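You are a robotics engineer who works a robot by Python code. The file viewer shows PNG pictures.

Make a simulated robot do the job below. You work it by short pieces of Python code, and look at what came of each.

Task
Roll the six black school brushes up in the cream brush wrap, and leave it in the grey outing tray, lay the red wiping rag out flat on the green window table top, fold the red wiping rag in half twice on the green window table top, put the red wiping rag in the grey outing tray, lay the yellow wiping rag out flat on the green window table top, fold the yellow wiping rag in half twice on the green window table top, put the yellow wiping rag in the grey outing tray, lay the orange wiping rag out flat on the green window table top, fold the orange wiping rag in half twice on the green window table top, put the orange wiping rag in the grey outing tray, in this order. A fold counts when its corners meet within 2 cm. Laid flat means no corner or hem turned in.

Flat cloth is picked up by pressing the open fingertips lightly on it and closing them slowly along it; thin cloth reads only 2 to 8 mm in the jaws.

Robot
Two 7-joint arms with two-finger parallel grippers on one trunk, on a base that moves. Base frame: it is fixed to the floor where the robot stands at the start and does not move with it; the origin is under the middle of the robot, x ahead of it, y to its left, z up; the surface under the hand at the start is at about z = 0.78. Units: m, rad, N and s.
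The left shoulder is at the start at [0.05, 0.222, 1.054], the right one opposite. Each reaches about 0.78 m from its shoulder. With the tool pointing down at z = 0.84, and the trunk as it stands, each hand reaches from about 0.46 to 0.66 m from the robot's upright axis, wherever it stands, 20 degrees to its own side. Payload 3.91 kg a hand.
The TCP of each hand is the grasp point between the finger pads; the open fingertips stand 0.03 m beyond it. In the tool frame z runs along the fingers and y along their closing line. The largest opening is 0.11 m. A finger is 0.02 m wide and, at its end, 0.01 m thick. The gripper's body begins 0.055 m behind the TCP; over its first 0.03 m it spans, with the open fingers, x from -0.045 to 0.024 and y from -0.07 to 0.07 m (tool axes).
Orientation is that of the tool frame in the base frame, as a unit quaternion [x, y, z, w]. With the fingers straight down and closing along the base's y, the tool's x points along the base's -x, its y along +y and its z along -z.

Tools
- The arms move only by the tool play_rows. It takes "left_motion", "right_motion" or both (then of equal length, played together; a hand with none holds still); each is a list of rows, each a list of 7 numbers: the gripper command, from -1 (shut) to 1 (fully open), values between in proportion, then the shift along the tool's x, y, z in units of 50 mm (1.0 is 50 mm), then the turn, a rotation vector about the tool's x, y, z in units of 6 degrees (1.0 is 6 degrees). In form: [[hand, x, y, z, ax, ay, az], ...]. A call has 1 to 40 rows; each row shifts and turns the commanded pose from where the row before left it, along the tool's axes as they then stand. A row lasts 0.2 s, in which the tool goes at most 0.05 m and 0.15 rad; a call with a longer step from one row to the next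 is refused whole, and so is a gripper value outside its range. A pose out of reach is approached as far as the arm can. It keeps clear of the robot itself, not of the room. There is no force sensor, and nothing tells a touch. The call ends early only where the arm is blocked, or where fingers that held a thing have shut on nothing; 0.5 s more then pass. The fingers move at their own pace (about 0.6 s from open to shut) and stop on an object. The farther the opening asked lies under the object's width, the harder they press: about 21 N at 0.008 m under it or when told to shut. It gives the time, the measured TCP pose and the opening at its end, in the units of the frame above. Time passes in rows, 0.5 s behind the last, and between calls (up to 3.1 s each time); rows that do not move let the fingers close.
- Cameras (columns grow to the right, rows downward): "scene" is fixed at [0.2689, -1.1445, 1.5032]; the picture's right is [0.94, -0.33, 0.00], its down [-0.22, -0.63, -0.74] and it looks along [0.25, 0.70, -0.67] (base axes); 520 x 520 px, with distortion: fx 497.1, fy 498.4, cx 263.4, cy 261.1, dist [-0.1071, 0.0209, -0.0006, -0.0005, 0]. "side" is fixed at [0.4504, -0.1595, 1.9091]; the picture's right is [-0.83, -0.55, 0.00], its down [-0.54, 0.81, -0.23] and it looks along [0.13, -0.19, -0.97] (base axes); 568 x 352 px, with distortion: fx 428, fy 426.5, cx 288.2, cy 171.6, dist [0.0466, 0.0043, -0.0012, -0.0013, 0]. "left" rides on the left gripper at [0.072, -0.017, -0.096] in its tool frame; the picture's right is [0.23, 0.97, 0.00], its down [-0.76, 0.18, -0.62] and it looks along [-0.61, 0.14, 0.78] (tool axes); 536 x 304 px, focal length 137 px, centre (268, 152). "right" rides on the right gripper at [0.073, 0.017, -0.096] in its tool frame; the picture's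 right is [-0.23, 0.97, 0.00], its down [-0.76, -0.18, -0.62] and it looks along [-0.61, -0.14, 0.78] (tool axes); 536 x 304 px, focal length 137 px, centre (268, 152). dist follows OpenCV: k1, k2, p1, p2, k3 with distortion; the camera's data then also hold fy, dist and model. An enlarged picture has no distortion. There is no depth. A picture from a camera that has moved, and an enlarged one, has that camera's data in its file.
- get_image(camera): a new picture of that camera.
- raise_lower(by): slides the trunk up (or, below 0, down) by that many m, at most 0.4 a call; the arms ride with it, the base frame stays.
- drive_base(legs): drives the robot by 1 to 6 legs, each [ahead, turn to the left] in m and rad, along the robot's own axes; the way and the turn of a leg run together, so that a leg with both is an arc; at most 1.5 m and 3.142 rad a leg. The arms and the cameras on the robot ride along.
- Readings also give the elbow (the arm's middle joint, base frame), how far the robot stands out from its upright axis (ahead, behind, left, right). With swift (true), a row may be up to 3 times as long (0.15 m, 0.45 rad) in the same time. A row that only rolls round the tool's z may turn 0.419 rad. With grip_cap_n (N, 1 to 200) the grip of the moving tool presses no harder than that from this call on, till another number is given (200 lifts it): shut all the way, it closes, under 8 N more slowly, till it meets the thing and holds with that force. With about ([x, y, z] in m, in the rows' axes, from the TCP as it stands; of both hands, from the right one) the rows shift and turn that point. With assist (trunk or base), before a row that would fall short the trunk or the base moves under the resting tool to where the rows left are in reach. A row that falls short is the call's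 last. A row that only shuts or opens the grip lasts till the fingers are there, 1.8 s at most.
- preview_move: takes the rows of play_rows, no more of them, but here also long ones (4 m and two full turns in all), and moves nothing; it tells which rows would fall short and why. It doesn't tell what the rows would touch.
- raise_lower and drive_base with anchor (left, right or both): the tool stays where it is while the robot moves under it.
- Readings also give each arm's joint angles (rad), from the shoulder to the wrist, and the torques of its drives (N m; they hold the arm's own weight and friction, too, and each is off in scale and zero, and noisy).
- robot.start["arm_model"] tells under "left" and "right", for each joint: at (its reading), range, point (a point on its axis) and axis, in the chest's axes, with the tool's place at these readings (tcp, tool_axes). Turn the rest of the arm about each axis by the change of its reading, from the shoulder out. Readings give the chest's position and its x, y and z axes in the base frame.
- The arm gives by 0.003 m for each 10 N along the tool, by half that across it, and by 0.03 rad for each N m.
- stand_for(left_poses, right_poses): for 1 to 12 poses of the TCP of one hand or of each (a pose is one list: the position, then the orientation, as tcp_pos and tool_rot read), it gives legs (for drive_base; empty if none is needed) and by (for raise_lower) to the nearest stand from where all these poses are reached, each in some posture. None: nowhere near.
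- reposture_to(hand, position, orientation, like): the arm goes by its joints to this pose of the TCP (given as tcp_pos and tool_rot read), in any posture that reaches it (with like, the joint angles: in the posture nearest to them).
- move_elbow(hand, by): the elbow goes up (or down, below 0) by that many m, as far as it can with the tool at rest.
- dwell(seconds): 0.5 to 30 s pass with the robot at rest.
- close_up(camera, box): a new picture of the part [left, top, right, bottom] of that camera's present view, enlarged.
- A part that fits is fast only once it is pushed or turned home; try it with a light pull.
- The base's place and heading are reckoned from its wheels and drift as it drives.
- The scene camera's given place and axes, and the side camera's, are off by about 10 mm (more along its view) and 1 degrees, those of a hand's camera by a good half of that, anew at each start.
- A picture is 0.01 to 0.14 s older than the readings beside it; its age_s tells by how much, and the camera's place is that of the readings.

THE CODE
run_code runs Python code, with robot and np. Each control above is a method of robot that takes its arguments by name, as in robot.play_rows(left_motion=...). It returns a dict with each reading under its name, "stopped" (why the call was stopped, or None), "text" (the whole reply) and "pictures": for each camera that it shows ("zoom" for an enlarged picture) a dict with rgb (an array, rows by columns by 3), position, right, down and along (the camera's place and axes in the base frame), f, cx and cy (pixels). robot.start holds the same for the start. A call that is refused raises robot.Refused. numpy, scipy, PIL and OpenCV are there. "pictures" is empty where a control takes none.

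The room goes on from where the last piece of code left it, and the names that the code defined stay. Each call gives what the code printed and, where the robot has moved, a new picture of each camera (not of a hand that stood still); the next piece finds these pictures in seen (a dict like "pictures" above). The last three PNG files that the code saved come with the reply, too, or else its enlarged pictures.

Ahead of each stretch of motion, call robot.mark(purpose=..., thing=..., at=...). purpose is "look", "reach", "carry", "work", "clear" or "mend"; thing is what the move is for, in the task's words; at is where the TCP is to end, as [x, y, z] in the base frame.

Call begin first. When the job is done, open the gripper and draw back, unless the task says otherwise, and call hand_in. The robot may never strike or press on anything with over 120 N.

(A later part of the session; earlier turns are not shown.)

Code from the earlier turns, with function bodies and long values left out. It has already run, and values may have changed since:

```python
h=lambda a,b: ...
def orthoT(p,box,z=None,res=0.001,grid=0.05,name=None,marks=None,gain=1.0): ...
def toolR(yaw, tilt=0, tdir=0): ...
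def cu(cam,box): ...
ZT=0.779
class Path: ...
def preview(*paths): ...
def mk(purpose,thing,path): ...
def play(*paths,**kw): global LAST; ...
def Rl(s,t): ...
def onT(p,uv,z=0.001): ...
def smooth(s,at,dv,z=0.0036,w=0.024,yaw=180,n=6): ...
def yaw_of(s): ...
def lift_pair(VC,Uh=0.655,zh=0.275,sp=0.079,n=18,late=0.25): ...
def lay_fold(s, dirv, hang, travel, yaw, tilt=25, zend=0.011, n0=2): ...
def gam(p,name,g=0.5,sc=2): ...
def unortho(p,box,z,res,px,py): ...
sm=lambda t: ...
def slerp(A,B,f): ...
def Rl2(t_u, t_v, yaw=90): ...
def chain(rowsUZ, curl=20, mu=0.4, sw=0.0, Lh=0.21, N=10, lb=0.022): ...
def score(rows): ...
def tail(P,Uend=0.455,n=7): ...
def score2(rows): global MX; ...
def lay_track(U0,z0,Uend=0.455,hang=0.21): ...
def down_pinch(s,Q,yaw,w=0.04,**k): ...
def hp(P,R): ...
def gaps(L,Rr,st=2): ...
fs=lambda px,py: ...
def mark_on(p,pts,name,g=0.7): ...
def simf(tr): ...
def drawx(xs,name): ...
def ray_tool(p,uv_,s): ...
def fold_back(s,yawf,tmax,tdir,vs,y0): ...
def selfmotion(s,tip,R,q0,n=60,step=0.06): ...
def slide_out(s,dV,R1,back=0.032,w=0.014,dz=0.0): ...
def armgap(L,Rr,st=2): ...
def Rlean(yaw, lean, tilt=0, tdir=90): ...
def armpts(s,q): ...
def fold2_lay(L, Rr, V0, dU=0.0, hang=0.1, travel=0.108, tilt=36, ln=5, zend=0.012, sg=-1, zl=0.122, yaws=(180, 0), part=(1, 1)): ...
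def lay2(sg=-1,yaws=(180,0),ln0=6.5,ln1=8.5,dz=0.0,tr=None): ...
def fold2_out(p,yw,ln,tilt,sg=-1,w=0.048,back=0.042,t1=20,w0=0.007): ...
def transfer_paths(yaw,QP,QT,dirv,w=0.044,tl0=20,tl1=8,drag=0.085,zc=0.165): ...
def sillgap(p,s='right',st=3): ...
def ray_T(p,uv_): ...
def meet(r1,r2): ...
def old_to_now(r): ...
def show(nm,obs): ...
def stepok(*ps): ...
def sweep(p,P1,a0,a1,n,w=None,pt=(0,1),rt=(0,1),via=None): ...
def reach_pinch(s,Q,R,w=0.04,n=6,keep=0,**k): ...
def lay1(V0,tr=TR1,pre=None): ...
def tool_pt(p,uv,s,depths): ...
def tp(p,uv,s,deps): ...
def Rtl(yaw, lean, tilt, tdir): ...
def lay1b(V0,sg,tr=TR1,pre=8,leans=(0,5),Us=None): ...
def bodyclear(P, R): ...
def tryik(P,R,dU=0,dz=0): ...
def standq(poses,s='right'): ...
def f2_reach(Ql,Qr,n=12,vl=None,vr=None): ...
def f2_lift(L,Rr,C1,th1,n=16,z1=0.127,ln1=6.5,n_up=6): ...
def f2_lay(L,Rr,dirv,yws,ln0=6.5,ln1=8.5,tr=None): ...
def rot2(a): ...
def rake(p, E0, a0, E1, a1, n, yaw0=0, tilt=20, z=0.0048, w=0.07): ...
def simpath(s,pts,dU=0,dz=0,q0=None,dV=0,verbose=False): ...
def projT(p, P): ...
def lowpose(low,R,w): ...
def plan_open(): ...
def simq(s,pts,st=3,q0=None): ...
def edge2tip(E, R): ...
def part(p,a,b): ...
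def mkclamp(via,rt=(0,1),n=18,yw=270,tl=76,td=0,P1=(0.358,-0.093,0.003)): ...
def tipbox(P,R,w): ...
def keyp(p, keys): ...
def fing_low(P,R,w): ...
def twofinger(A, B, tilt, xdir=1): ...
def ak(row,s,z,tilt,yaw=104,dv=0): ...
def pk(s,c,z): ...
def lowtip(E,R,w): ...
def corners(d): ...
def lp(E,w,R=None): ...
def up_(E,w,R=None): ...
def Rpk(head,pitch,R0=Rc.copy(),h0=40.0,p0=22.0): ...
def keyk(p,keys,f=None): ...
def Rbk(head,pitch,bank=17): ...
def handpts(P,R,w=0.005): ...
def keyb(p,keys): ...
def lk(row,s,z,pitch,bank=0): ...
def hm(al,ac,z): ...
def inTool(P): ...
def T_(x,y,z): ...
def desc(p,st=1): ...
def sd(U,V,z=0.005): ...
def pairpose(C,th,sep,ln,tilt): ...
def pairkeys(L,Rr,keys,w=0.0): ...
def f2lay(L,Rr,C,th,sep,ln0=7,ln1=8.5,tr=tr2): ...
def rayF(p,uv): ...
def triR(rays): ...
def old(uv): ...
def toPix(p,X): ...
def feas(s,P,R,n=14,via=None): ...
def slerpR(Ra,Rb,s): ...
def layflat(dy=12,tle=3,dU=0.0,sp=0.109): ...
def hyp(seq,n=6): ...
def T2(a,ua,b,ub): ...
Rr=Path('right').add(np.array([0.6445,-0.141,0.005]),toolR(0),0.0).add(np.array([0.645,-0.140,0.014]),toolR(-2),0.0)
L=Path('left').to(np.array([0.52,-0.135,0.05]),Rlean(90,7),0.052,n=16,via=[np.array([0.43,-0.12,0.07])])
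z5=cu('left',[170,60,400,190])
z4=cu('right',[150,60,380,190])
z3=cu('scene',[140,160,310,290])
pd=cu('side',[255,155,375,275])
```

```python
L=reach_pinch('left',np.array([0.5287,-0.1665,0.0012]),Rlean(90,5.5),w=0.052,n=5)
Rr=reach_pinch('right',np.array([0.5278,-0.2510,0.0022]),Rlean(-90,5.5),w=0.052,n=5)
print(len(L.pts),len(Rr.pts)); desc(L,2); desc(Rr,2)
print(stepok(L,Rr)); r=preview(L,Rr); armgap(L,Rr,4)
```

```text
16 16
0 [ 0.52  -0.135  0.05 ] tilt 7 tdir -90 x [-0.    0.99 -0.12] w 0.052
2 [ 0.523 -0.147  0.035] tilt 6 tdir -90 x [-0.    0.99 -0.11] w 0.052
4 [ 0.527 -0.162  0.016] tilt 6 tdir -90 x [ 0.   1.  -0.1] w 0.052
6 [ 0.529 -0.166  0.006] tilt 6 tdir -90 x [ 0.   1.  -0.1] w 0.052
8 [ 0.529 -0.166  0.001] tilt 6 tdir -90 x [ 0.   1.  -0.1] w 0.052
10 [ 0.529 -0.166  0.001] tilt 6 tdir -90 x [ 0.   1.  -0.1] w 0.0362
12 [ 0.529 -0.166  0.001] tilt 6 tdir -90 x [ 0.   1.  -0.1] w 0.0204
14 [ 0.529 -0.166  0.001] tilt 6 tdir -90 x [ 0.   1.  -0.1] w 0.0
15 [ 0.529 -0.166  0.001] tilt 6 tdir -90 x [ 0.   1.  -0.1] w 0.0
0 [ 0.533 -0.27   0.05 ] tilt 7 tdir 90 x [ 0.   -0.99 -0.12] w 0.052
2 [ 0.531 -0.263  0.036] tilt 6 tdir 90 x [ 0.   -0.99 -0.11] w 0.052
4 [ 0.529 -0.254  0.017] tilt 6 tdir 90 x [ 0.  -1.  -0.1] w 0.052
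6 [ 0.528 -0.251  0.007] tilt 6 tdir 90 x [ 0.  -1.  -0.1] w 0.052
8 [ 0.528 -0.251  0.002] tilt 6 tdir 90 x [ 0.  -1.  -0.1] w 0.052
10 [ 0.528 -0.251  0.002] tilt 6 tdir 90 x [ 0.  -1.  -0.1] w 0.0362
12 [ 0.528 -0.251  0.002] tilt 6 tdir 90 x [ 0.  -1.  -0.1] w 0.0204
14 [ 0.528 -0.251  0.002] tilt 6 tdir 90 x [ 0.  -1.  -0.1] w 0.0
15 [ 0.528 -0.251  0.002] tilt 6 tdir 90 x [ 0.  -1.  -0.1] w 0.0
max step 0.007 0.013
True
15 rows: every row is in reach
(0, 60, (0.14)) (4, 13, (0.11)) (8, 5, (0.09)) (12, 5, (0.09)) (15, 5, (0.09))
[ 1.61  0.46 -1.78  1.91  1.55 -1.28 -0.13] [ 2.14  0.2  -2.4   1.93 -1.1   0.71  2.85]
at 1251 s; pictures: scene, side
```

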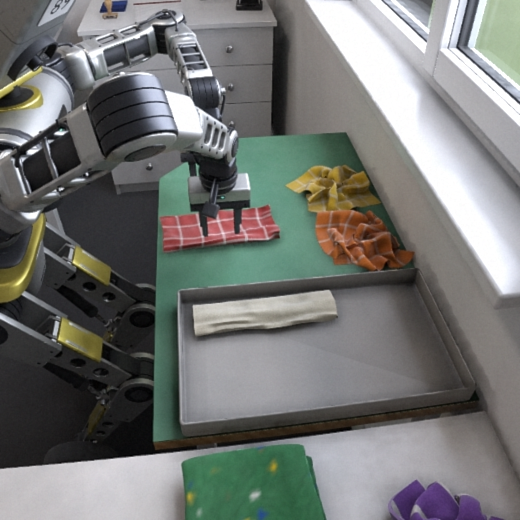

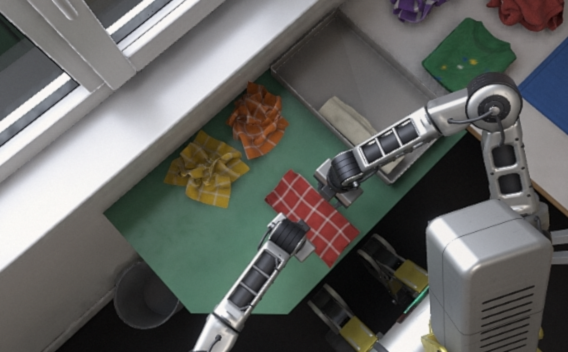

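```python
L=reach_pinch('left',np.array([0.5287,-0.1663,0.0012]),Rlean(90,6),w=0.052,n=5)
Rr=reach_pinch('right',np.array([0.5278,-0.2515,0.0022]),Rlean(-90,6),w=0.052,n=5)
L.wait(1); Rr.wait(1)
mk('reach','red wiping rag',L); r=play(L,Rr)
z5=cu('left',[180,70,380,190]); gam(z5,'b.png',0.7,2)
z4=cu('right',[170,70,370,190]); gam(z4,'c.png',0.7,2)
z3=cu('scene',[140,160,310,290]); gam(z3,'a.png',0.8,2)
```

```text
left tip [ 0.527  -0.1658  0.0045] err mm [-1.7  0.5  3.3] rot err [ 0.2 -0.  -0.2] w 0.0047 q [ 1.6   0.47 -1.76  1.92  1.55 -1.29 -0.13] tq [9.93, -0.26, 3.9, 0.28]
right tip [ 0.5287 -0.2508  0.0043] err mm [0.9 0.7 2.1] rot err [ 0.1 -0.2  0.3] w 0.0034 q [ 2.14  0.21 -2.39  1.93 -1.1   0.7   2.84] tq [9.3, 0.39, 2.48, -0.27]
at 1257 s; pictures: scene, right, left, side, b.png, c.png, a.png
```

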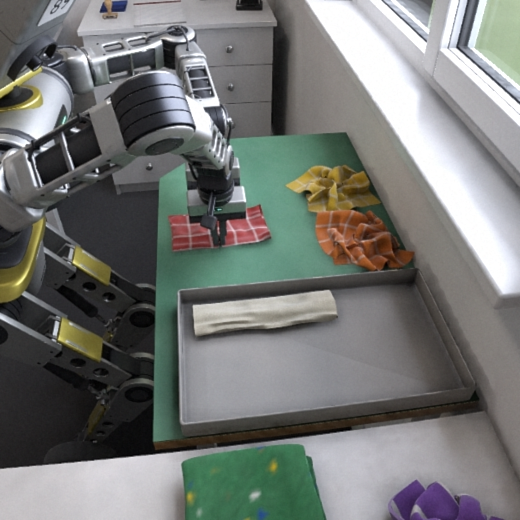

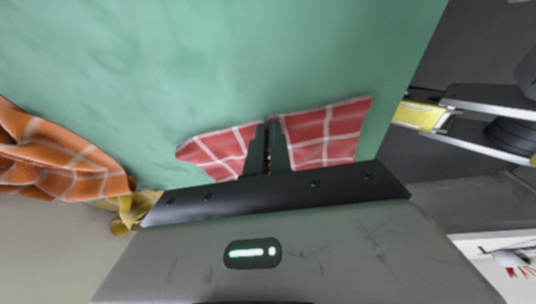

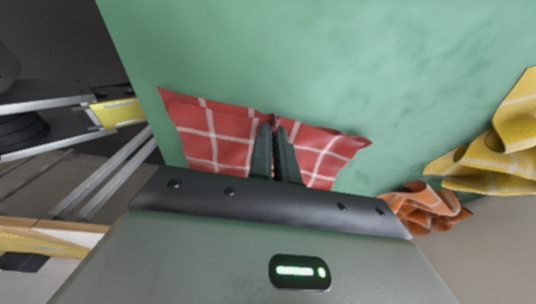

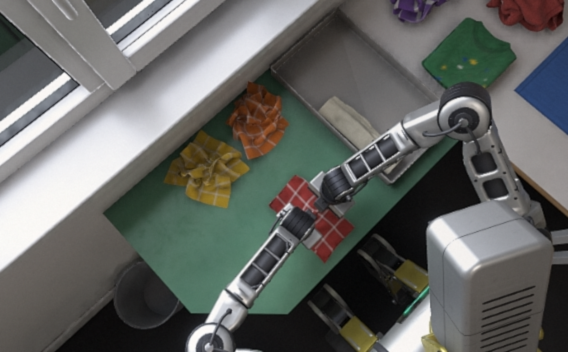

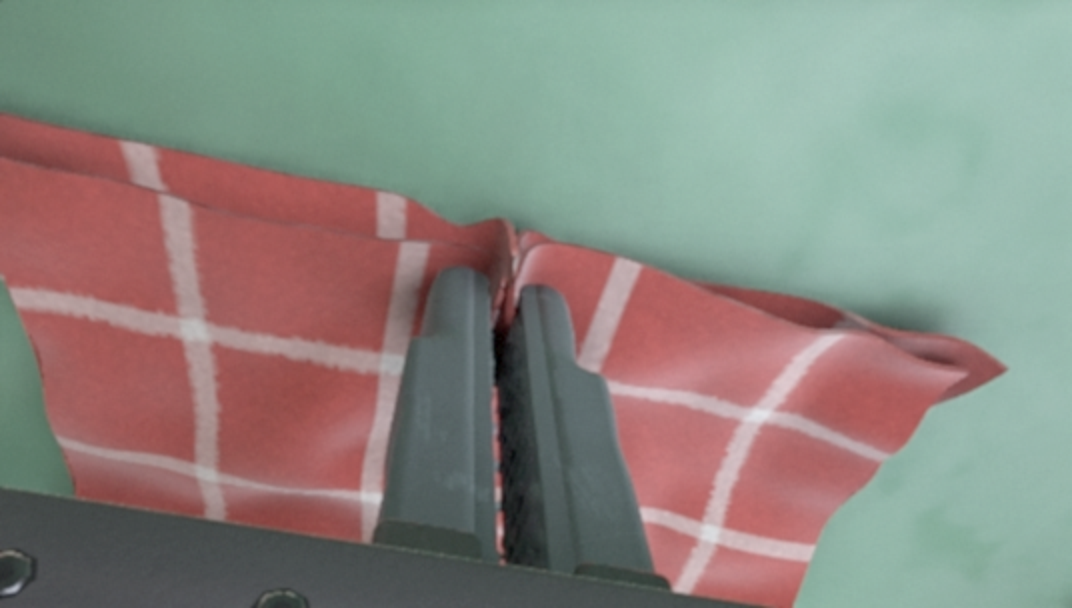

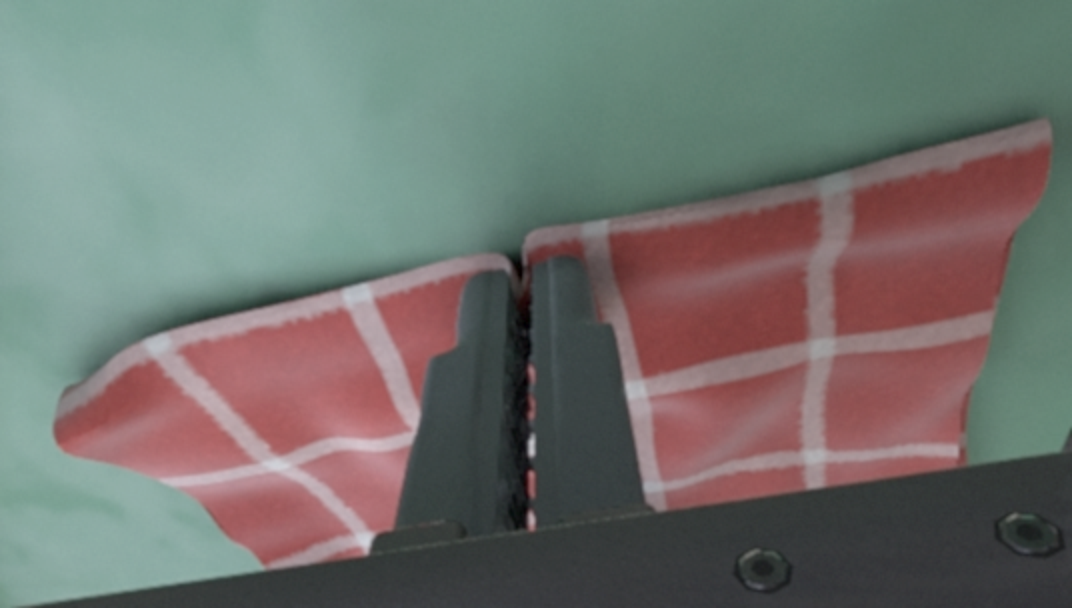

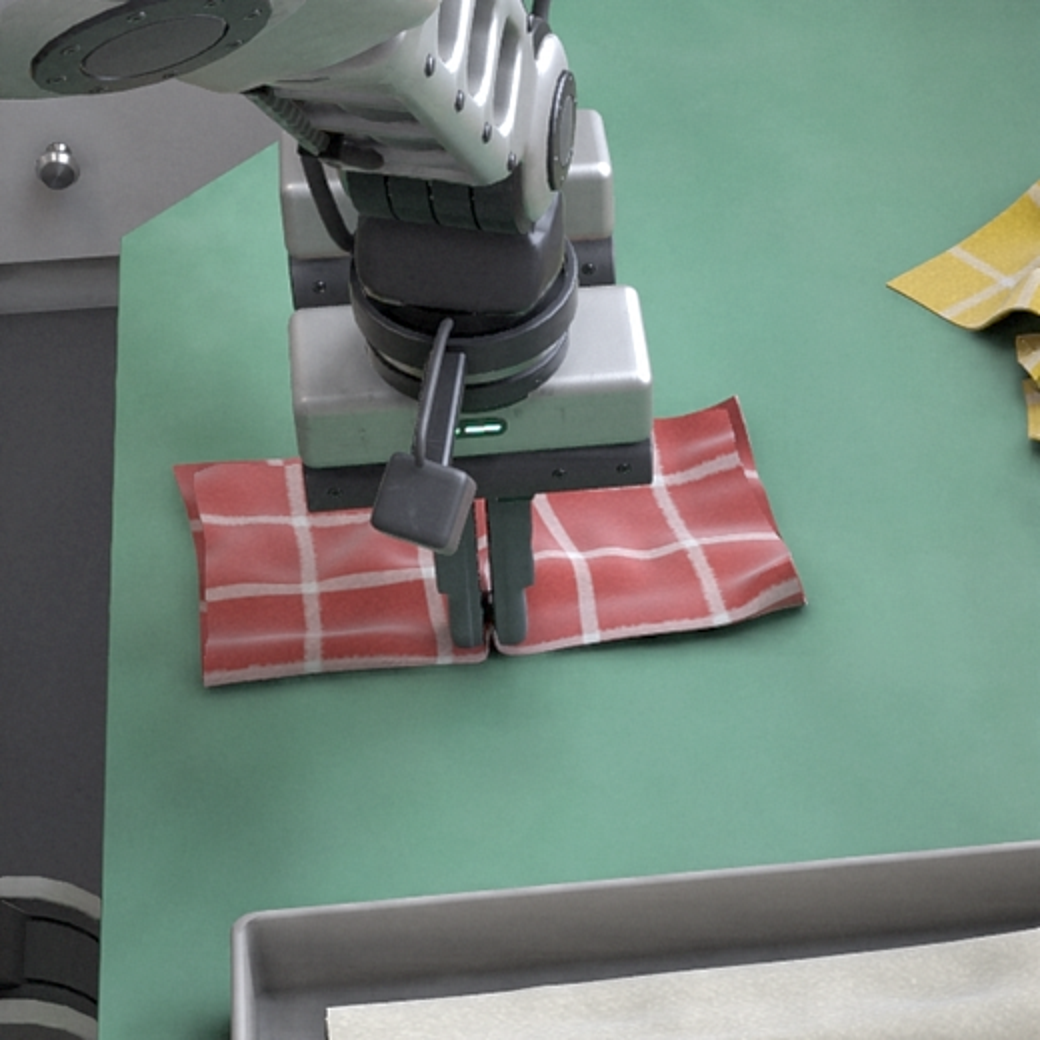

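```python
L=Path('left'); Rr=Path('right')
zs=[0.008,0.02,0.036,0.054,0.073,0.091,0.107,0.120,0.129,0.134]
for i,z in enumerate(zs):
    g=(i+1)/len(zs)
    L.add(np.array([0.5287,-0.1660,z-0.001]),Rlean(90,6+1.5*g),0.0)
    Rr.add(np.array([0.5278,-0.2518,z+0.001]),Rlean(-90,6+1.5*g),0.0)
r=preview(L,Rr); armgap(L,Rr,3)
if 'short' not in r['text']:
    mk('work','red wiping rag',L); r=play(L,Rr)
    z5=cu('left',[235,55,325,145]); gam(z5,'b.png',0.7,2)
    z4=cu('right',[215,55,305,145]); gam(z4,'c.png',0.7,2)
    z3=cu('scene',[170,140,280,260]); gam(z3,'a.png',0.7,2)
```

```text
10 rows: every row is in reach
(0, 7, (0.09)) (3, 9, (0.12)) (6, 11, (0.18)) (9, 12, (0.22)) (10, 13, (0.22))
[ 1.81  0.5  -1.57  1.9   1.83 -1.48 -0.17] [ 2.36  0.37 -2.2   1.92 -0.86  1.02  2.7 ]
left tip [ 0.5265 -0.1652  0.1346] err mm [-2.2  0.8  1.6] rot err [ 0.3  0.1 -0.3] w 0.0047 q [ 1.83  0.5  -1.58  1.9   1.84 -1.48 -0.17] tq [11.05, 1.19, 5.23, -1.55]
right tip [ 0.5283 -0.2522  0.1345] err mm [ 0.5 -0.4 -0.5] rot err [0.4 0.1 0.4] w 0.0034 q [ 2.35  0.38 -2.2   1.92 -0.86  1.02  2.7 ] tq [11.3, 0.63, 4.29, -2.77]
at 1260 s; pictures: scene, right, left, side, b.png, c.png, a.png
```

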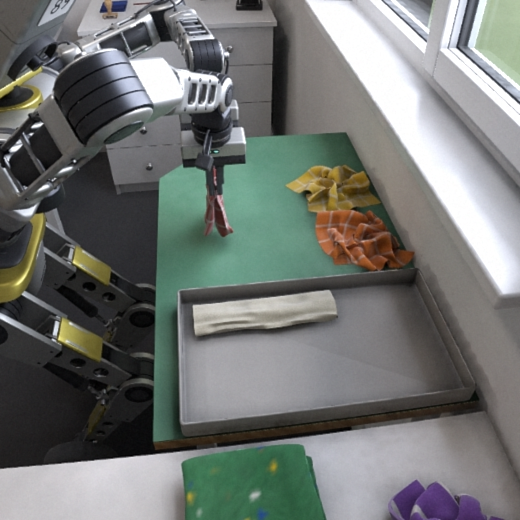

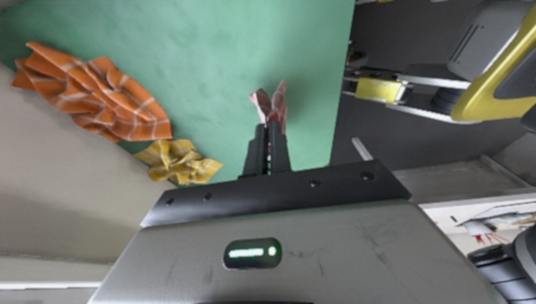

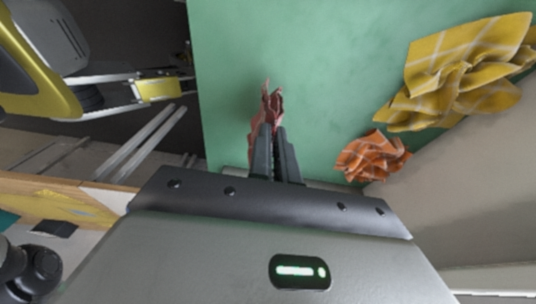

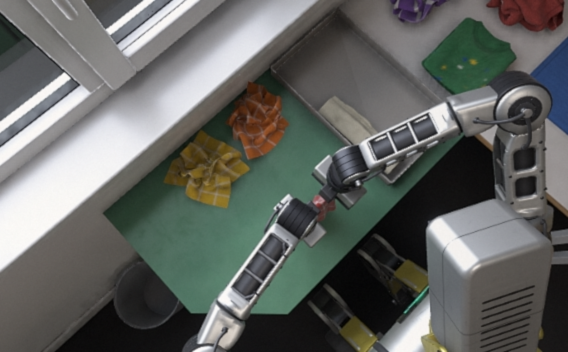

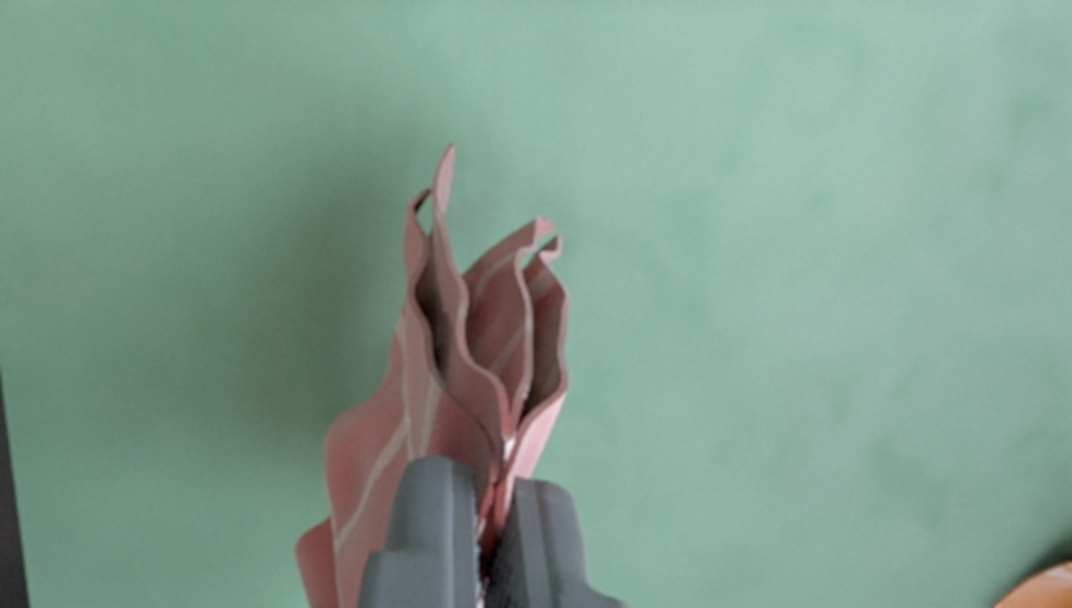

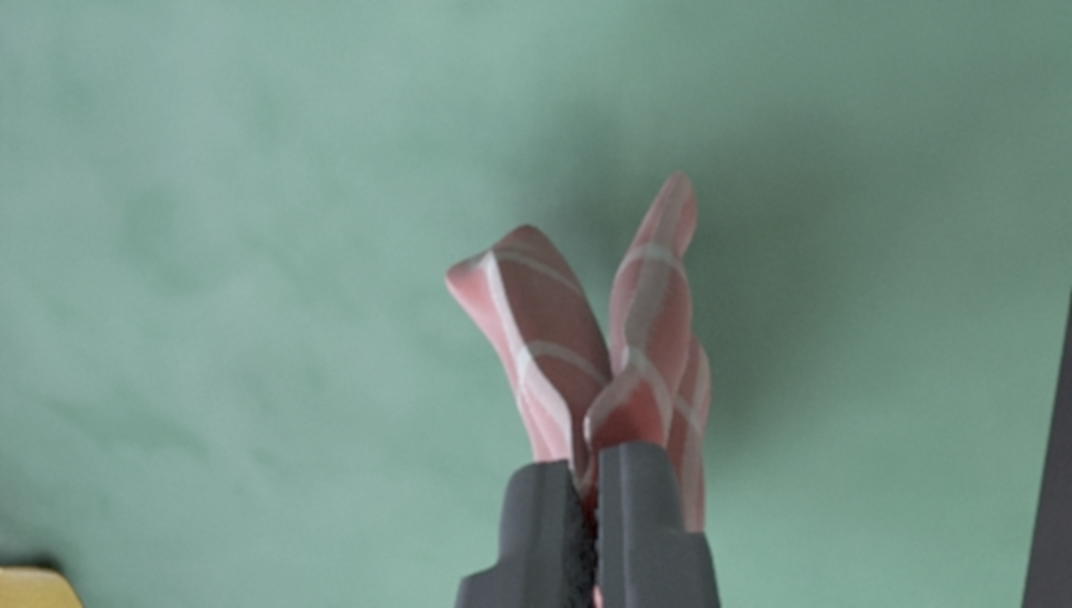

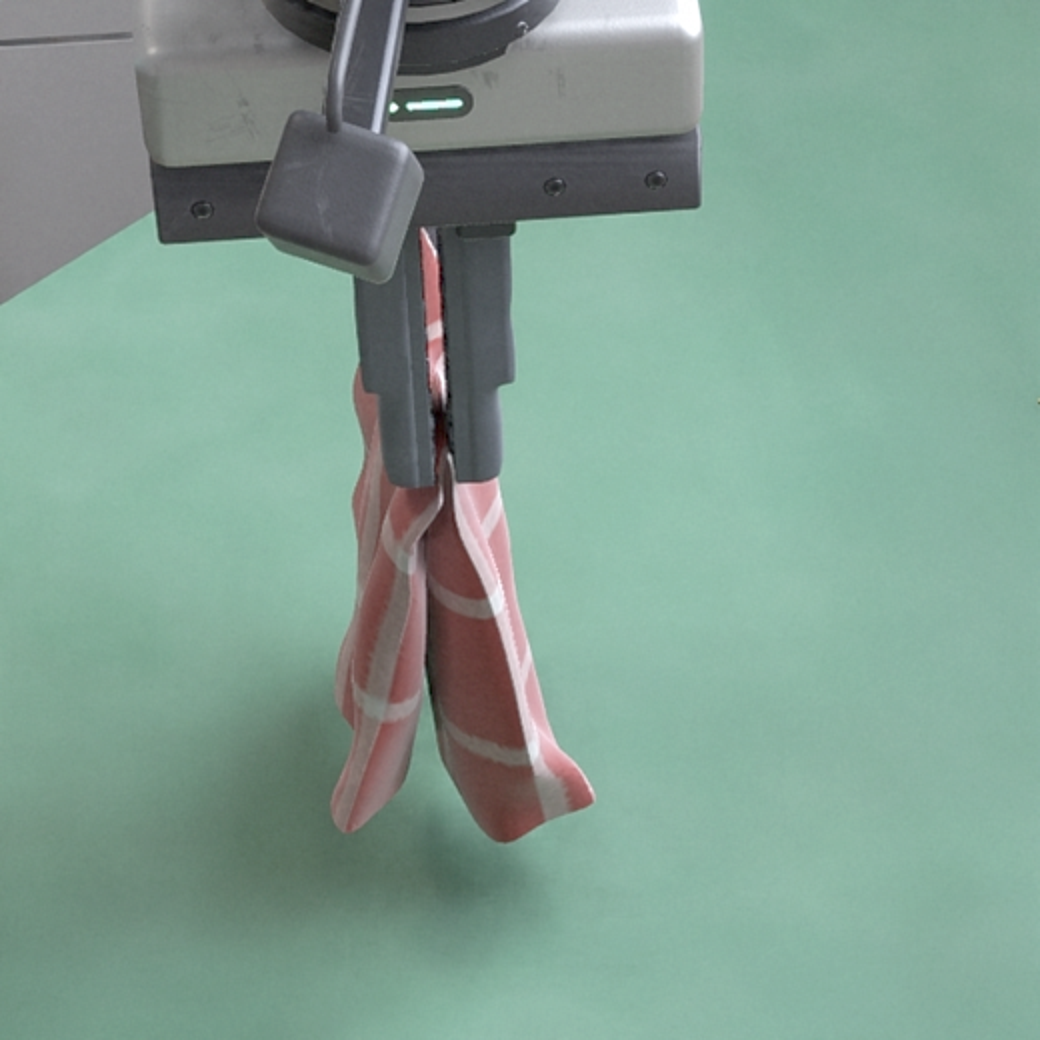

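```python
print(np.round(Rpk(40,22),3)); print(np.round(toolR(-35,68,55),3)); print(np.round(Rbk(-40,53,0),3))
import inspect
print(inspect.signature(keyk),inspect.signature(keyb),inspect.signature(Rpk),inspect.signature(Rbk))
for V in (-0.18,-0.24,-0.30):
    for hd in (-10,0,15,30,40):
        p=Path('right').to(np.array([0.45,V,0.12]),Rpk(hd,70),0.04,n=10)
        d=np.array([np.cos(np.radians(hd)),np.sin(np.radians(hd)),0])
        p.to(np.array([0.39,V,0.007])-0.04*d,Rpk(hd,22),0.04,n=12).to(np.array([0.39,V,0.007]),None,None,n=3)
        bad,Q=simpath('right',p.pts,dU=-0.17); print(V,hd,[b for b in bad if b>9],np.round(Q[-4],2),np.round(Q[-1],2))
```

```text
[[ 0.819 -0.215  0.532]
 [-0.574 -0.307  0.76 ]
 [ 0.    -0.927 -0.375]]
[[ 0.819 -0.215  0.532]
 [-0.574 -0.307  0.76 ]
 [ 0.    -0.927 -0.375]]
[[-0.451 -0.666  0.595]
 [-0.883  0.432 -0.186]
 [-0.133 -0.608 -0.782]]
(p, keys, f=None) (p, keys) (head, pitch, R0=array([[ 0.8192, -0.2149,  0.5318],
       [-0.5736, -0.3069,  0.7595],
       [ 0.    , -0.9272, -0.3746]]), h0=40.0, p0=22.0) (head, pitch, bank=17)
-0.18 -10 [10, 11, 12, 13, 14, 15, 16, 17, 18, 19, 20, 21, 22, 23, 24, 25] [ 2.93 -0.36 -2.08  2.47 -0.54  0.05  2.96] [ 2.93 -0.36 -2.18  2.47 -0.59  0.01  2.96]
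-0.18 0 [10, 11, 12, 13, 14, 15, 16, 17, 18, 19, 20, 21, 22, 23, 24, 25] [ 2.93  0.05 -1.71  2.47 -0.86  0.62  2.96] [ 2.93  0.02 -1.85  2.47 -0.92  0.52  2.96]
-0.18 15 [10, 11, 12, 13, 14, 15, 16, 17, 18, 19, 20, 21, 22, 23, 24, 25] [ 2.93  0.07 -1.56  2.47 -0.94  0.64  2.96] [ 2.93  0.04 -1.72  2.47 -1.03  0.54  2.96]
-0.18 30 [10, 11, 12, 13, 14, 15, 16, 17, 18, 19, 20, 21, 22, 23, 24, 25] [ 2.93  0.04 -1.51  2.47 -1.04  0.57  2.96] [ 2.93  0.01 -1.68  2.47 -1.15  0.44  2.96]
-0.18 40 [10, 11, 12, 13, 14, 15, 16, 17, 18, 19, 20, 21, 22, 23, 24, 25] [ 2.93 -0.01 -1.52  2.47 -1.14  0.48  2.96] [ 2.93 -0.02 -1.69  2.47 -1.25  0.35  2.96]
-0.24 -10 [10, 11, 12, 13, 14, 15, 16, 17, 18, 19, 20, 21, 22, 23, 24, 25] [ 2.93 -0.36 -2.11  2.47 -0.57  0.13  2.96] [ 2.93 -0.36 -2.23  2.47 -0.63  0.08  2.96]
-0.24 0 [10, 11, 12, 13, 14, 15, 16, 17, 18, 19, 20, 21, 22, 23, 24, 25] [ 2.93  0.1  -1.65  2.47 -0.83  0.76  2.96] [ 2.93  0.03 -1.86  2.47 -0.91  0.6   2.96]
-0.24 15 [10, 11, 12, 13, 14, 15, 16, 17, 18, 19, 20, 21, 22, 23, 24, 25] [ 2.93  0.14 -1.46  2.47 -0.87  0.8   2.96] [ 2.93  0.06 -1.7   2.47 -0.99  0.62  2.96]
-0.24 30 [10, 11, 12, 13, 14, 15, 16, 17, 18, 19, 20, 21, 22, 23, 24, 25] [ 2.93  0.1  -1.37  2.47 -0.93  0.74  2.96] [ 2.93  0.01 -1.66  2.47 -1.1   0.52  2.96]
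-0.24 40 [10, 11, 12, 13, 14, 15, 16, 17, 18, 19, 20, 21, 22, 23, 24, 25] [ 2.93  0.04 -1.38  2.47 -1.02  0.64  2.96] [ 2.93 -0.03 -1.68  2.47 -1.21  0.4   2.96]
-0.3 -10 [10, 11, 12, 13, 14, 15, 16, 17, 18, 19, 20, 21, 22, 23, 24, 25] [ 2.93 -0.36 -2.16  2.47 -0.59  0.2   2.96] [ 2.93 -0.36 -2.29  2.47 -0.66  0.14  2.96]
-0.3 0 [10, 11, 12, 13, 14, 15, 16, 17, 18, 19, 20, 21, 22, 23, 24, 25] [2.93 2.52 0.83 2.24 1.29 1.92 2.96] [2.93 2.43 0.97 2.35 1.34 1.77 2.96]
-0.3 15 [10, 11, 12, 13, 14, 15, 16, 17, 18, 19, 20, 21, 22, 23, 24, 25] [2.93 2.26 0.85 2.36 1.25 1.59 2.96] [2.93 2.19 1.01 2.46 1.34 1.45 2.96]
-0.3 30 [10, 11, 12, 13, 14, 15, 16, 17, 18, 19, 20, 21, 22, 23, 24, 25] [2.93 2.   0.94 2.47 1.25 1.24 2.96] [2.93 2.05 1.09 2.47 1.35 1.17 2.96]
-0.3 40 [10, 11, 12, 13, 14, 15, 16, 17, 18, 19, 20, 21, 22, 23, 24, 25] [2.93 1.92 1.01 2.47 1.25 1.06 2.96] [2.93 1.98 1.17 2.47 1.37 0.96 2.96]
at 1260 s; pictures: none, as the robot has not moved
```

```python
for V in (-0.18,-0.24,-0.30):
    for hd in (-15,0,15,30,40):
        p=Path('right').to(np.array([0.45,V,0.12]),Rpk(hd,70),0.04,n=10)
        d=np.array([np.cos(np.radians(hd+15)),np.sin(np.radians(hd+15)),0])
        p.to(np.array([0.39,V,0.007])-0.04*d,Rpk(hd,22),0.04,n=12).to(np.array([0.39,V,0.007]),None,None,n=3)
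        bad,Q=simpath('right',p.pts,dU=0.17); print(V,hd,[b for b in bad if b>9],np.round(Q[-4],2),np.round(Q[-1],2))
```

```text
-0.18 -15 [12, 13, 14, 15, 16, 17, 18, 19, 20, 21, 22, 23, 24, 25] [ 2.93 -0.36 -2.53  2.14 -0.83  0.17  2.96] [ 2.93 -0.36 -2.53  2.1  -0.85  0.21  2.96]
-0.18 0 [13, 14, 15, 16, 17, 18, 19, 20, 21, 22, 23, 24, 25] [ 2.93 -0.36 -2.53  2.17 -0.99  0.05  2.96] [ 2.93 -0.36 -2.53  2.13 -1.    0.08  2.96]
-0.18 15 [18, 19, 20, 21, 22, 23, 24, 25] [ 1.3   0.6  -1.7   2.38 -2.82  1.27  2.96] [ 1.32  0.54 -1.71  2.24 -2.82  1.19  2.96]
-0.18 30 [] [-0.09  0.43 -0.59  2.32 -2.82  0.78  1.58] [-0.01  0.28 -0.6   2.21 -2.82  0.84  1.51]
-0.18 40 [] [ 0.46  0.87 -1.09  2.25 -2.82  0.49  2.08] [ 0.54  0.73 -1.13  2.15 -2.8   0.55  2.06]
-0.24 -15 [11, 12, 13, 14, 15, 16, 17, 18, 19, 20, 21, 22, 23, 24, 25] [ 2.93 -0.36 -2.53  2.17 -0.84  0.22  2.96] [ 2.93 -0.36 -2.53  2.13 -0.86  0.27  2.96]
-0.24 0 [13, 14, 15, 16, 17, 18, 19, 20, 21, 22, 23, 24, 25] [ 1.16  0.67 -1.53  2.47 -2.82  1.54  2.96] [ 1.2   0.64 -1.56  2.34 -2.82  1.44  2.96]
-0.24 15 [18, 19, 20, 21, 22, 23, 24, 25] [ 1.37  0.86 -1.77  2.47 -2.82  1.11  2.96] [ 1.37  0.77 -1.76  2.34 -2.82  1.06  2.96]
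-0.24 30 [18, 19, 20, 21, 22, 23, 24, 25] [ 1.68  0.95 -2.09  2.4  -2.82  0.64  2.96] [ 1.6   0.83 -2.01  2.28 -2.82  0.65  2.96]
-0.24 40 [] [ 0.54  1.12 -1.18  2.26 -2.82  0.27  2.18] [ 0.63  0.97 -1.22  2.19 -2.79  0.35  2.16]
-0.3 -15 [11, 12, 13, 14, 15, 16, 17, 18, 19, 20, 21, 22, 23, 24, 25] [ 1.04  0.7  -1.38  2.47 -2.82  1.75  2.96] [ 1.06  0.77 -1.37  2.47 -2.82  1.66  2.96]
-0.3 0 [13, 17, 18, 19, 20, 21, 22, 23, 24, 25] [ 1.19  0.92 -1.58  2.47 -2.82  1.3   2.96] [ 1.21  0.92 -1.57  2.47 -2.82  1.3   2.96]
-0.3 15 [18, 19, 20, 21, 22, 23, 24, 25] [ 1.55  1.1  -1.97  2.47 -2.82  0.84  2.96] [ 1.49  1.01 -1.89  2.4  -2.82  0.88  2.96]
-0.3 30 [] [-0.07  1.14 -0.59  2.34 -2.82  0.31  2.09] [ 0.15  1.01 -0.73  2.28 -2.75  0.42  2.02]
-0.3 40 [] [ 0.64  1.33 -1.31  2.23 -2.82  0.03  2.25] [ 0.75  1.19 -1.37  2.18 -2.79  0.13  2.24]
at 1260 s; pictures: none, as the robot has not moved
```

```python
import copy
def build2(C0,th,sep=0.0858):
    L=Path('left'); Rr=Path('right')
    pairkeys(L,Rr,[(0,0.5282,-0.2089,0.134,0,sep,7.5,0),(12,C0[0],C0[1],0.131,th,sep,8.5,28)])
    return L,Rr
for C0,th in (((0.47,-0.29),40),((0.465,-0.285),35),((0.46,-0.28),30)):
    try:
        L,Rr=build2(C0,th); n0=len(L.pts)
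        f2lay(L,Rr,np.array(C0),th,0.0858,ln0=8.5,ln1=9)
        print(C0,th,n0,len(L.pts),stepok(L,Rr)); armgap(L,Rr,3); r=preview(L,Rr)
    except Exception as e: print('ERR',repr(e))
desc(L,2)
```

```text
max step 0.072 0.025
(0.47, -0.29) 40 13 25 True
(0, 13, (0.22)) (3, 13, (0.22)) (6, 14, (0.22)) (9, 15, (0.21)) (12, 15, (0.2)) (15, 16, (0.2)) (18, 16, (0.17)) (21, 17, (0.12)) (24, 17, (0.1))
[ 1.47  0.59 -1.66  1.65  2.   -1.2   0.09] [ 1.64 -0.17 -2.21  0.66 -0.82  1.79  1.63]
24 rows: every row is in reach
max step 0.07 0.025
(0.465, -0.285) 35 13 25 True
(0, 13, (0.22)) (3, 13, (0.22)) (6, 14, (0.22)) (9, 15, (0.21)) (12, 15, (0.2)) (15, 16, (0.2)) (18, 16, (0.17)) (21, 17, (0.12)) (24, 17, (0.1))
[ 1.46  0.55 -1.65  1.57  2.03 -1.26 -0.01] [ 1.66 -0.12 -2.21  0.71 -0.79  1.76  1.7 ]
24 rows: every row is in reach
max step 0.07 0.025
(0.46, -0.28) 30 13 25 True
(0, 13, (0.22)) (3, 13, (0.22)) (6, 14, (0.22)) (9, 15, (0.21)) (12, 15, (0.2)) (15, 16, (0.2)) (18, 16, (0.17)) (21, 17, (0.12)) (24, 17, (0.1))
[ 1.46  0.5  -1.65  1.5   2.04 -1.32 -0.1 ] [ 1.67 -0.07 -2.21  0.78 -0.76  1.72  1.78]
24 rows: every row is in reach
0 [ 0.529 -0.166  0.133] tilt 8 tdir -90 x [ 0.    0.99 -0.13] w 0.0
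2 [ 0.513 -0.178  0.134] tilt 9 tdir -116 x [-0.1   0.99 -0.13] w 0.0
4 [ 0.498 -0.19   0.133] tilt 12 tdir -130 x [-0.19  0.97 -0.13] w 0.0
6 [ 0.483 -0.203  0.132] tilt 16 tdir -135 x [-0.29  0.95 -0.14] w 0.0
8 [ 0.468 -0.216  0.132] tilt 20 tdir -136 x [-0.38  0.91 -0.13] w 0.0
10 [ 0.453 -0.229  0.132] tilt 25 tdir -135 x [-0.47  0.87 -0.13] w 0.0
12 [ 0.439 -0.243  0.131] tilt 29 tdir -132 x [-0.55  0.82 -0.13] w 0.0
14 [ 0.445 -0.239  0.12 ] tilt 27 tdir -131 x [-0.55  0.82 -0.13] w 0.0
16 [ 0.466 -0.227  0.104] tilt 31 tdir -133 x [-0.56  0.82 -0.13] w 0.0
18 [ 0.503 -0.206  0.08 ] tilt 32 tdir -133 x [-0.56  0.82 -0.13] w 0.0
20 [ 0.532 -0.189  0.046] tilt 32 tdir -133 x [-0.56  0.82 -0.13] w 0.0
22 [ 0.549 -0.179  0.021] tilt 32 tdir -133 x [-0.56  0.82 -0.13] w 0.0
24 [ 0.556 -0.175  0.013] tilt 32 tdir -133 x [-0.56  0.82 -0.13] w 0.0
at 1261 s; pictures: scene, side
```

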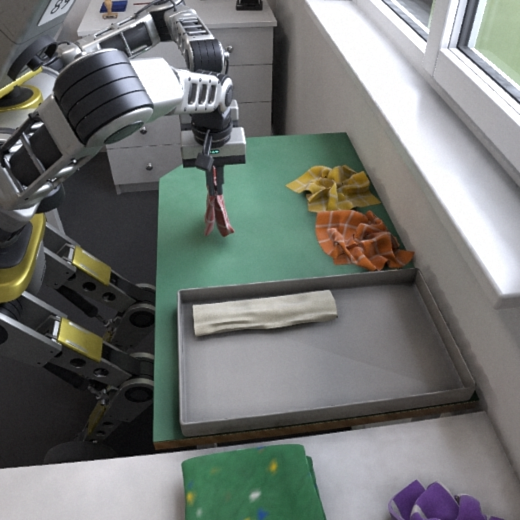

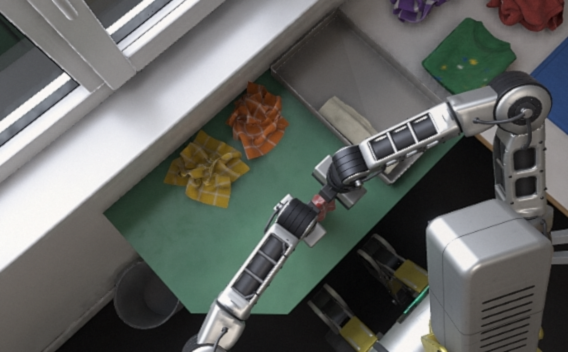

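```python
C0=np.array([0.472,-0.29]); th=40; sep=0.0858
L,Rr=build2(C0,th)
mk('work','red wiping rag',L); r=play(L,Rr)
z5=cu('left',[225,40,325,140]); gam(z5,'b.png',0.7,2)
z4=cu('right',[215,40,315,140]); gam(z4,'c.png',0.7,2)
z3=cu('scene',[140,165,260,285]); gam(z3,'a.png',0.7,2)
```

```text
left tip [ 0.4431 -0.2564  0.1322] err mm [-1.3  0.8  1.2] rot err [ 0.1 -0.   0. ] w 0.0043 q [ 1.74  0.42 -1.56  1.97  2.04 -1.16  0.65] tq [9.58, 0.83, 5.7, -0.37]
right tip [ 0.4996 -0.3235  0.1305] err mm [ 0.  -0.6 -0.5] rot err [ 0.3 -0.1 -0.2] w 0.0034 q [ 2.12  0.36 -2.13  1.65 -0.75  1.63  1.92] tq [13.22, 0.82, 4.59, -1.88]
at 1265 s; pictures: scene, right, left, side, b.png, c.png, a.png
```

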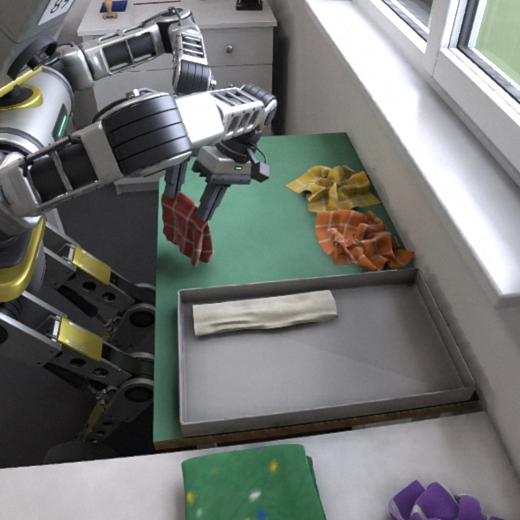

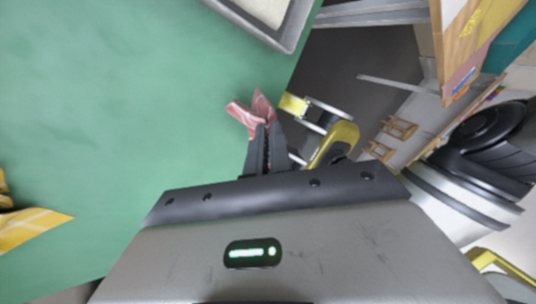

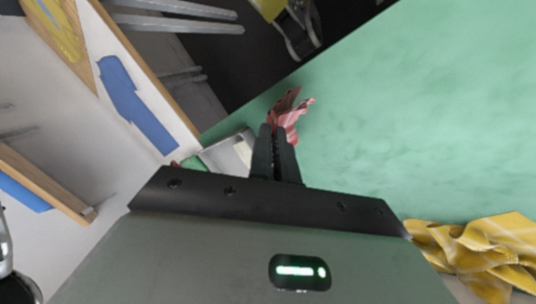

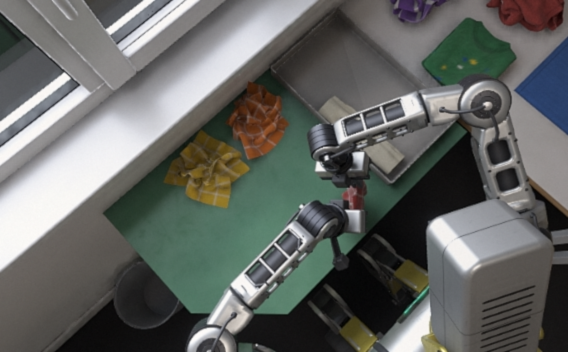

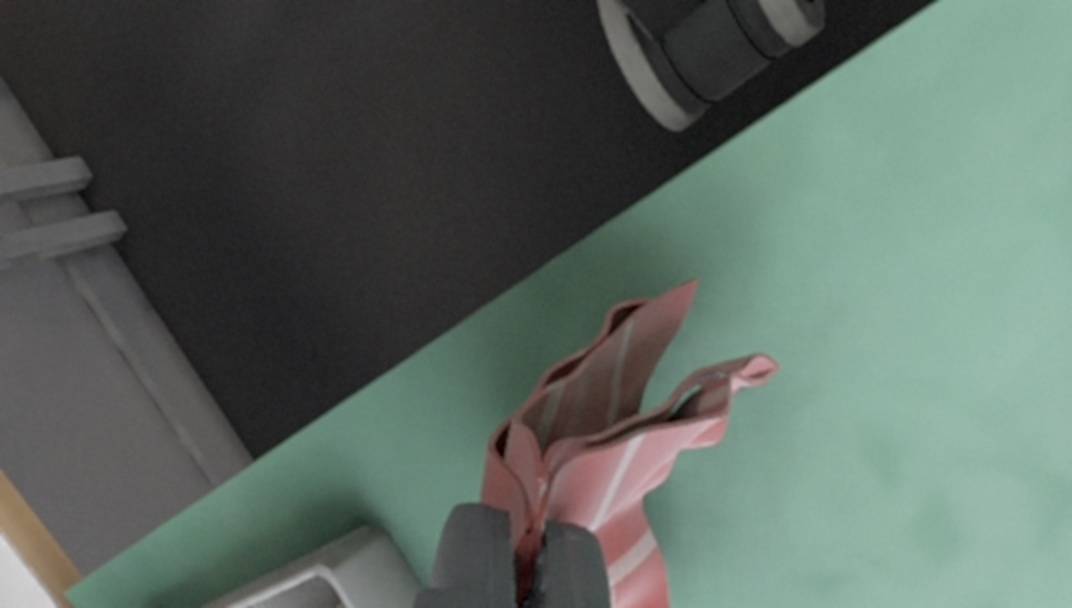

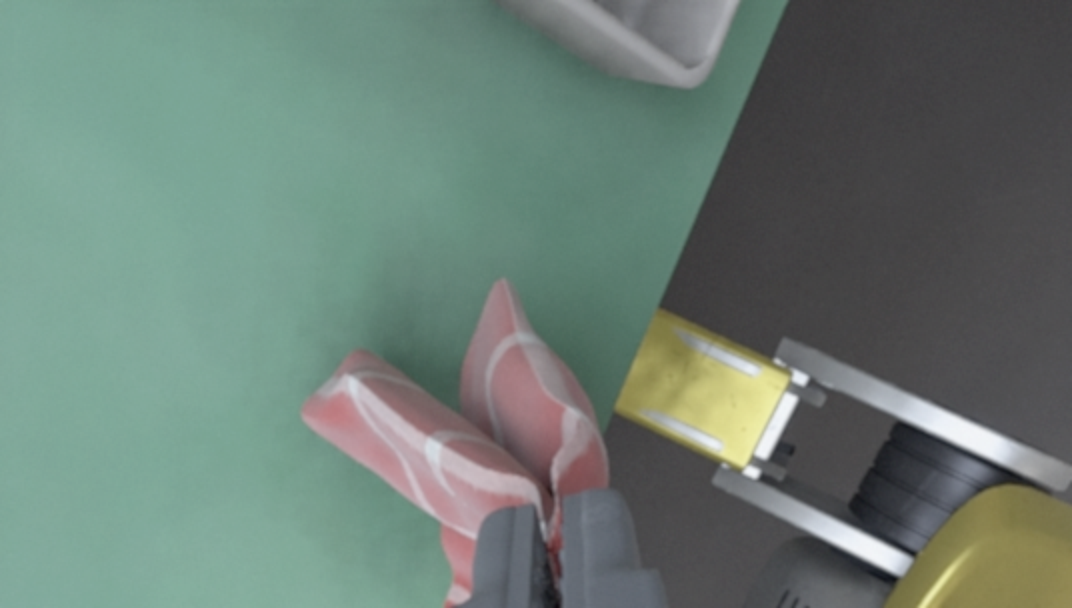

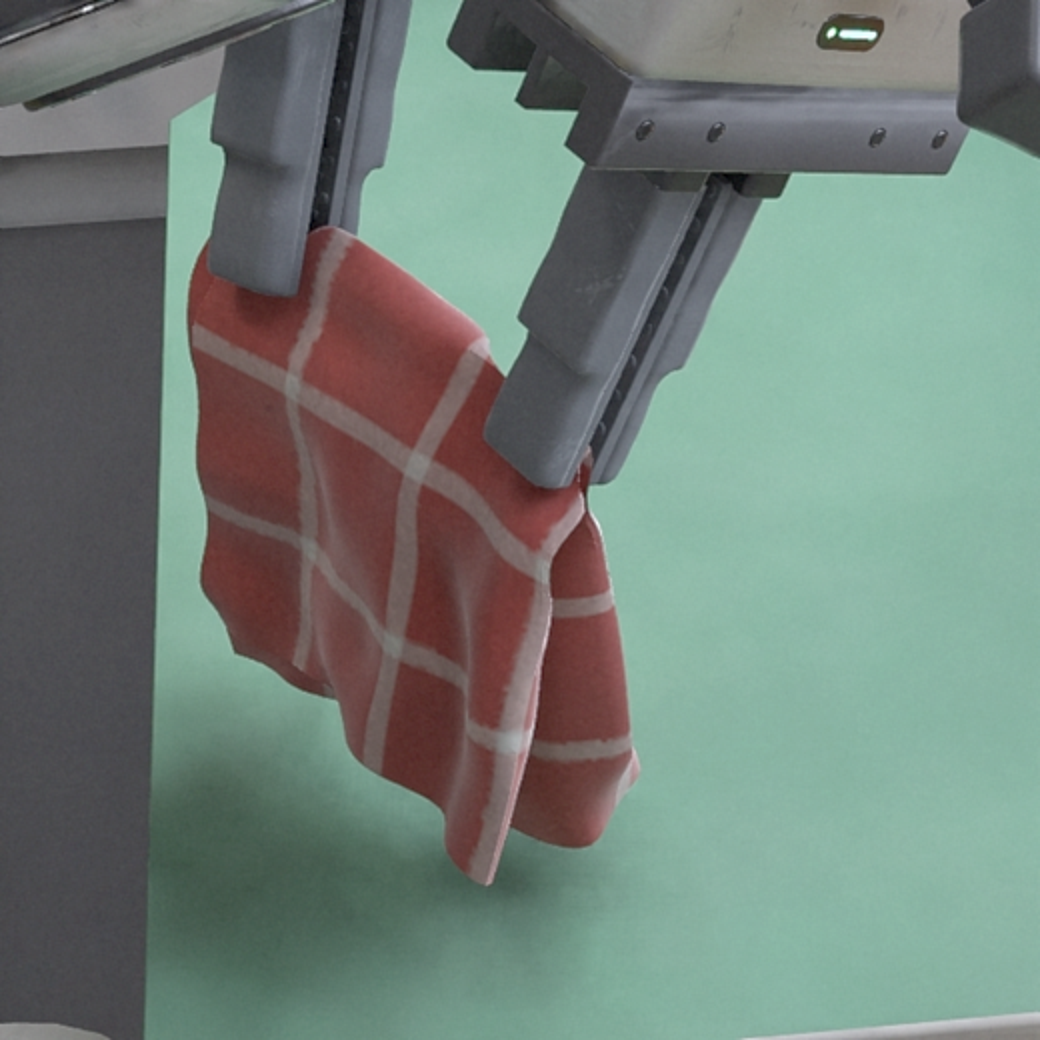

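```python
d=np.array([np.cos(np.radians(th)),np.sin(np.radians(th)),0]); nn=np.array([-d[1],d[0],0]); Cc=np.array([C0[0],C0[1],0])
def loc(X): return np.round([(X-Cc)@d,(X-Cc)@nn,X[2]],4)
for nm,p,uv in [('far corners',z5,(775,365)),('far kink',z5,(735,385)),('NR',z5,(697,280)),('NL',z5,(645,300))]:
    print(nm,[loc(onT(p,h(*uv),z)) for z in (0.025,0.035,0.045)])
for nm,a,b in [('near tube end',(503,280),(487,884)),('far tube low',(358,350),(588,847)),('far tube tip',(305,410),(638,772))]:
    X,e=triR([rayF(z4,h(*a)),rayF(z3,h(*b))]); print(nm,loc(X),np.round(e,4))
za=cu('left',[285,85,325,115]); gam(za,'a.png',0.7,2)
```

```text
far corners [array([0.0153, 0.0553, 0.025 ]), array([0.0162, 0.059 , 0.035 ]), array([0.0171, 0.0627, 0.045 ])]
far kink [array([0.0084, 0.0465, 0.025 ]), array([0.0096, 0.0506, 0.035 ]), array([0.0109, 0.0547, 0.045 ])]
NR [array([-0.0115,  0.0656,  0.025 ]), array([-0.0093,  0.0688,  0.035 ]), array([-0.0072,  0.072 ,  0.045 ])]
NL [array([-0.0222,  0.056 ,  0.025 ]), array([-0.0196,  0.0596,  0.035 ]), array([-0.017 ,  0.0633,  0.045 ])]
near tube end [-0.0373 -0.0546  0.0391] [0.0011 0.0011]
far tube low [-0.0002 -0.0453  0.018 ] [0.0009 0.0009]
far tube tip [ 0.0204 -0.0402  0.0246] [0.0013 0.0013]
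at 1265 s; pictures: a.png
```

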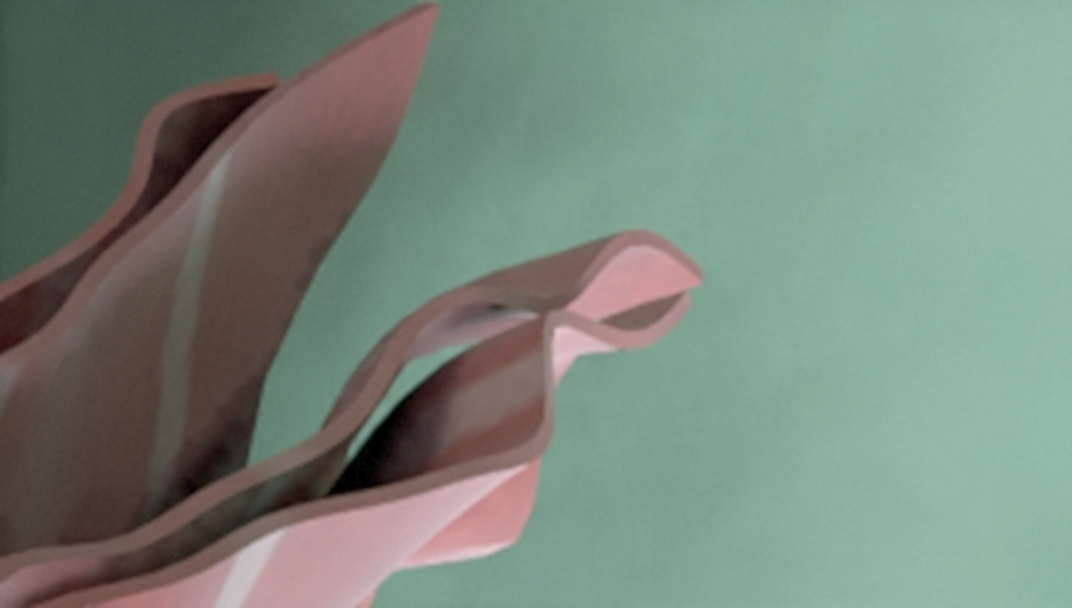

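```python
tr2=[(0.003,0.125,29),(0.010,0.119,30),(0.021,0.112,31),(0.037,0.104,31),(0.056,0.094,31),(0.076,0.08,31),(0.094,0.063,31),(0.109,0.046,31),(0.121,0.031,31),(0.129,0.021,31),(0.134,0.015,31),(0.137,0.013,31)]
L=Path('left'); Rr=Path('right')
f2lay(L,Rr,C0,th,sep,ln0=8.5,ln1=9,tr=tr2)
print(stepok(L,Rr)); r=preview(L,Rr)
if 'short' not in r['text']:
    mk('work','red wiping rag',L); r=play(L,Rr)
    z5=cu('left',[180,80,300,180]); gam(z5,'b.png',0.7,2)
    z4=cu('right',[240,80,360,180]); gam(z4,'c.png',0.7,2)
    z3=cu('scene',[160,180,270,280]); gam(z3,'a.png',0.7,2)
```

```text
max step 0.017 0.025
True
12 rows: every row is in reach
left tip [ 0.5482 -0.1683  0.014 ] err mm [-1.1  0.7  1. ] rot err [ 0.1 -0.1 -0.3] w 0.0043 q [ 1.46  0.59 -1.65  1.64  1.99 -1.21  0.09] tq [11.89, 0.81, 5.34, 0.95]
right tip [ 0.6044 -0.2352  0.0119] err mm [-0.1 -0.4 -1.1] rot err [-0.   0.1  0.4] w 0.0034 q [ 1.62 -0.19 -2.2   0.62 -0.84  1.81  1.61] tq [16.36, 1.58, 2.37, -2.15]
at 1268 s; pictures: scene, right, left, side, b.png, c.png, a.png
```

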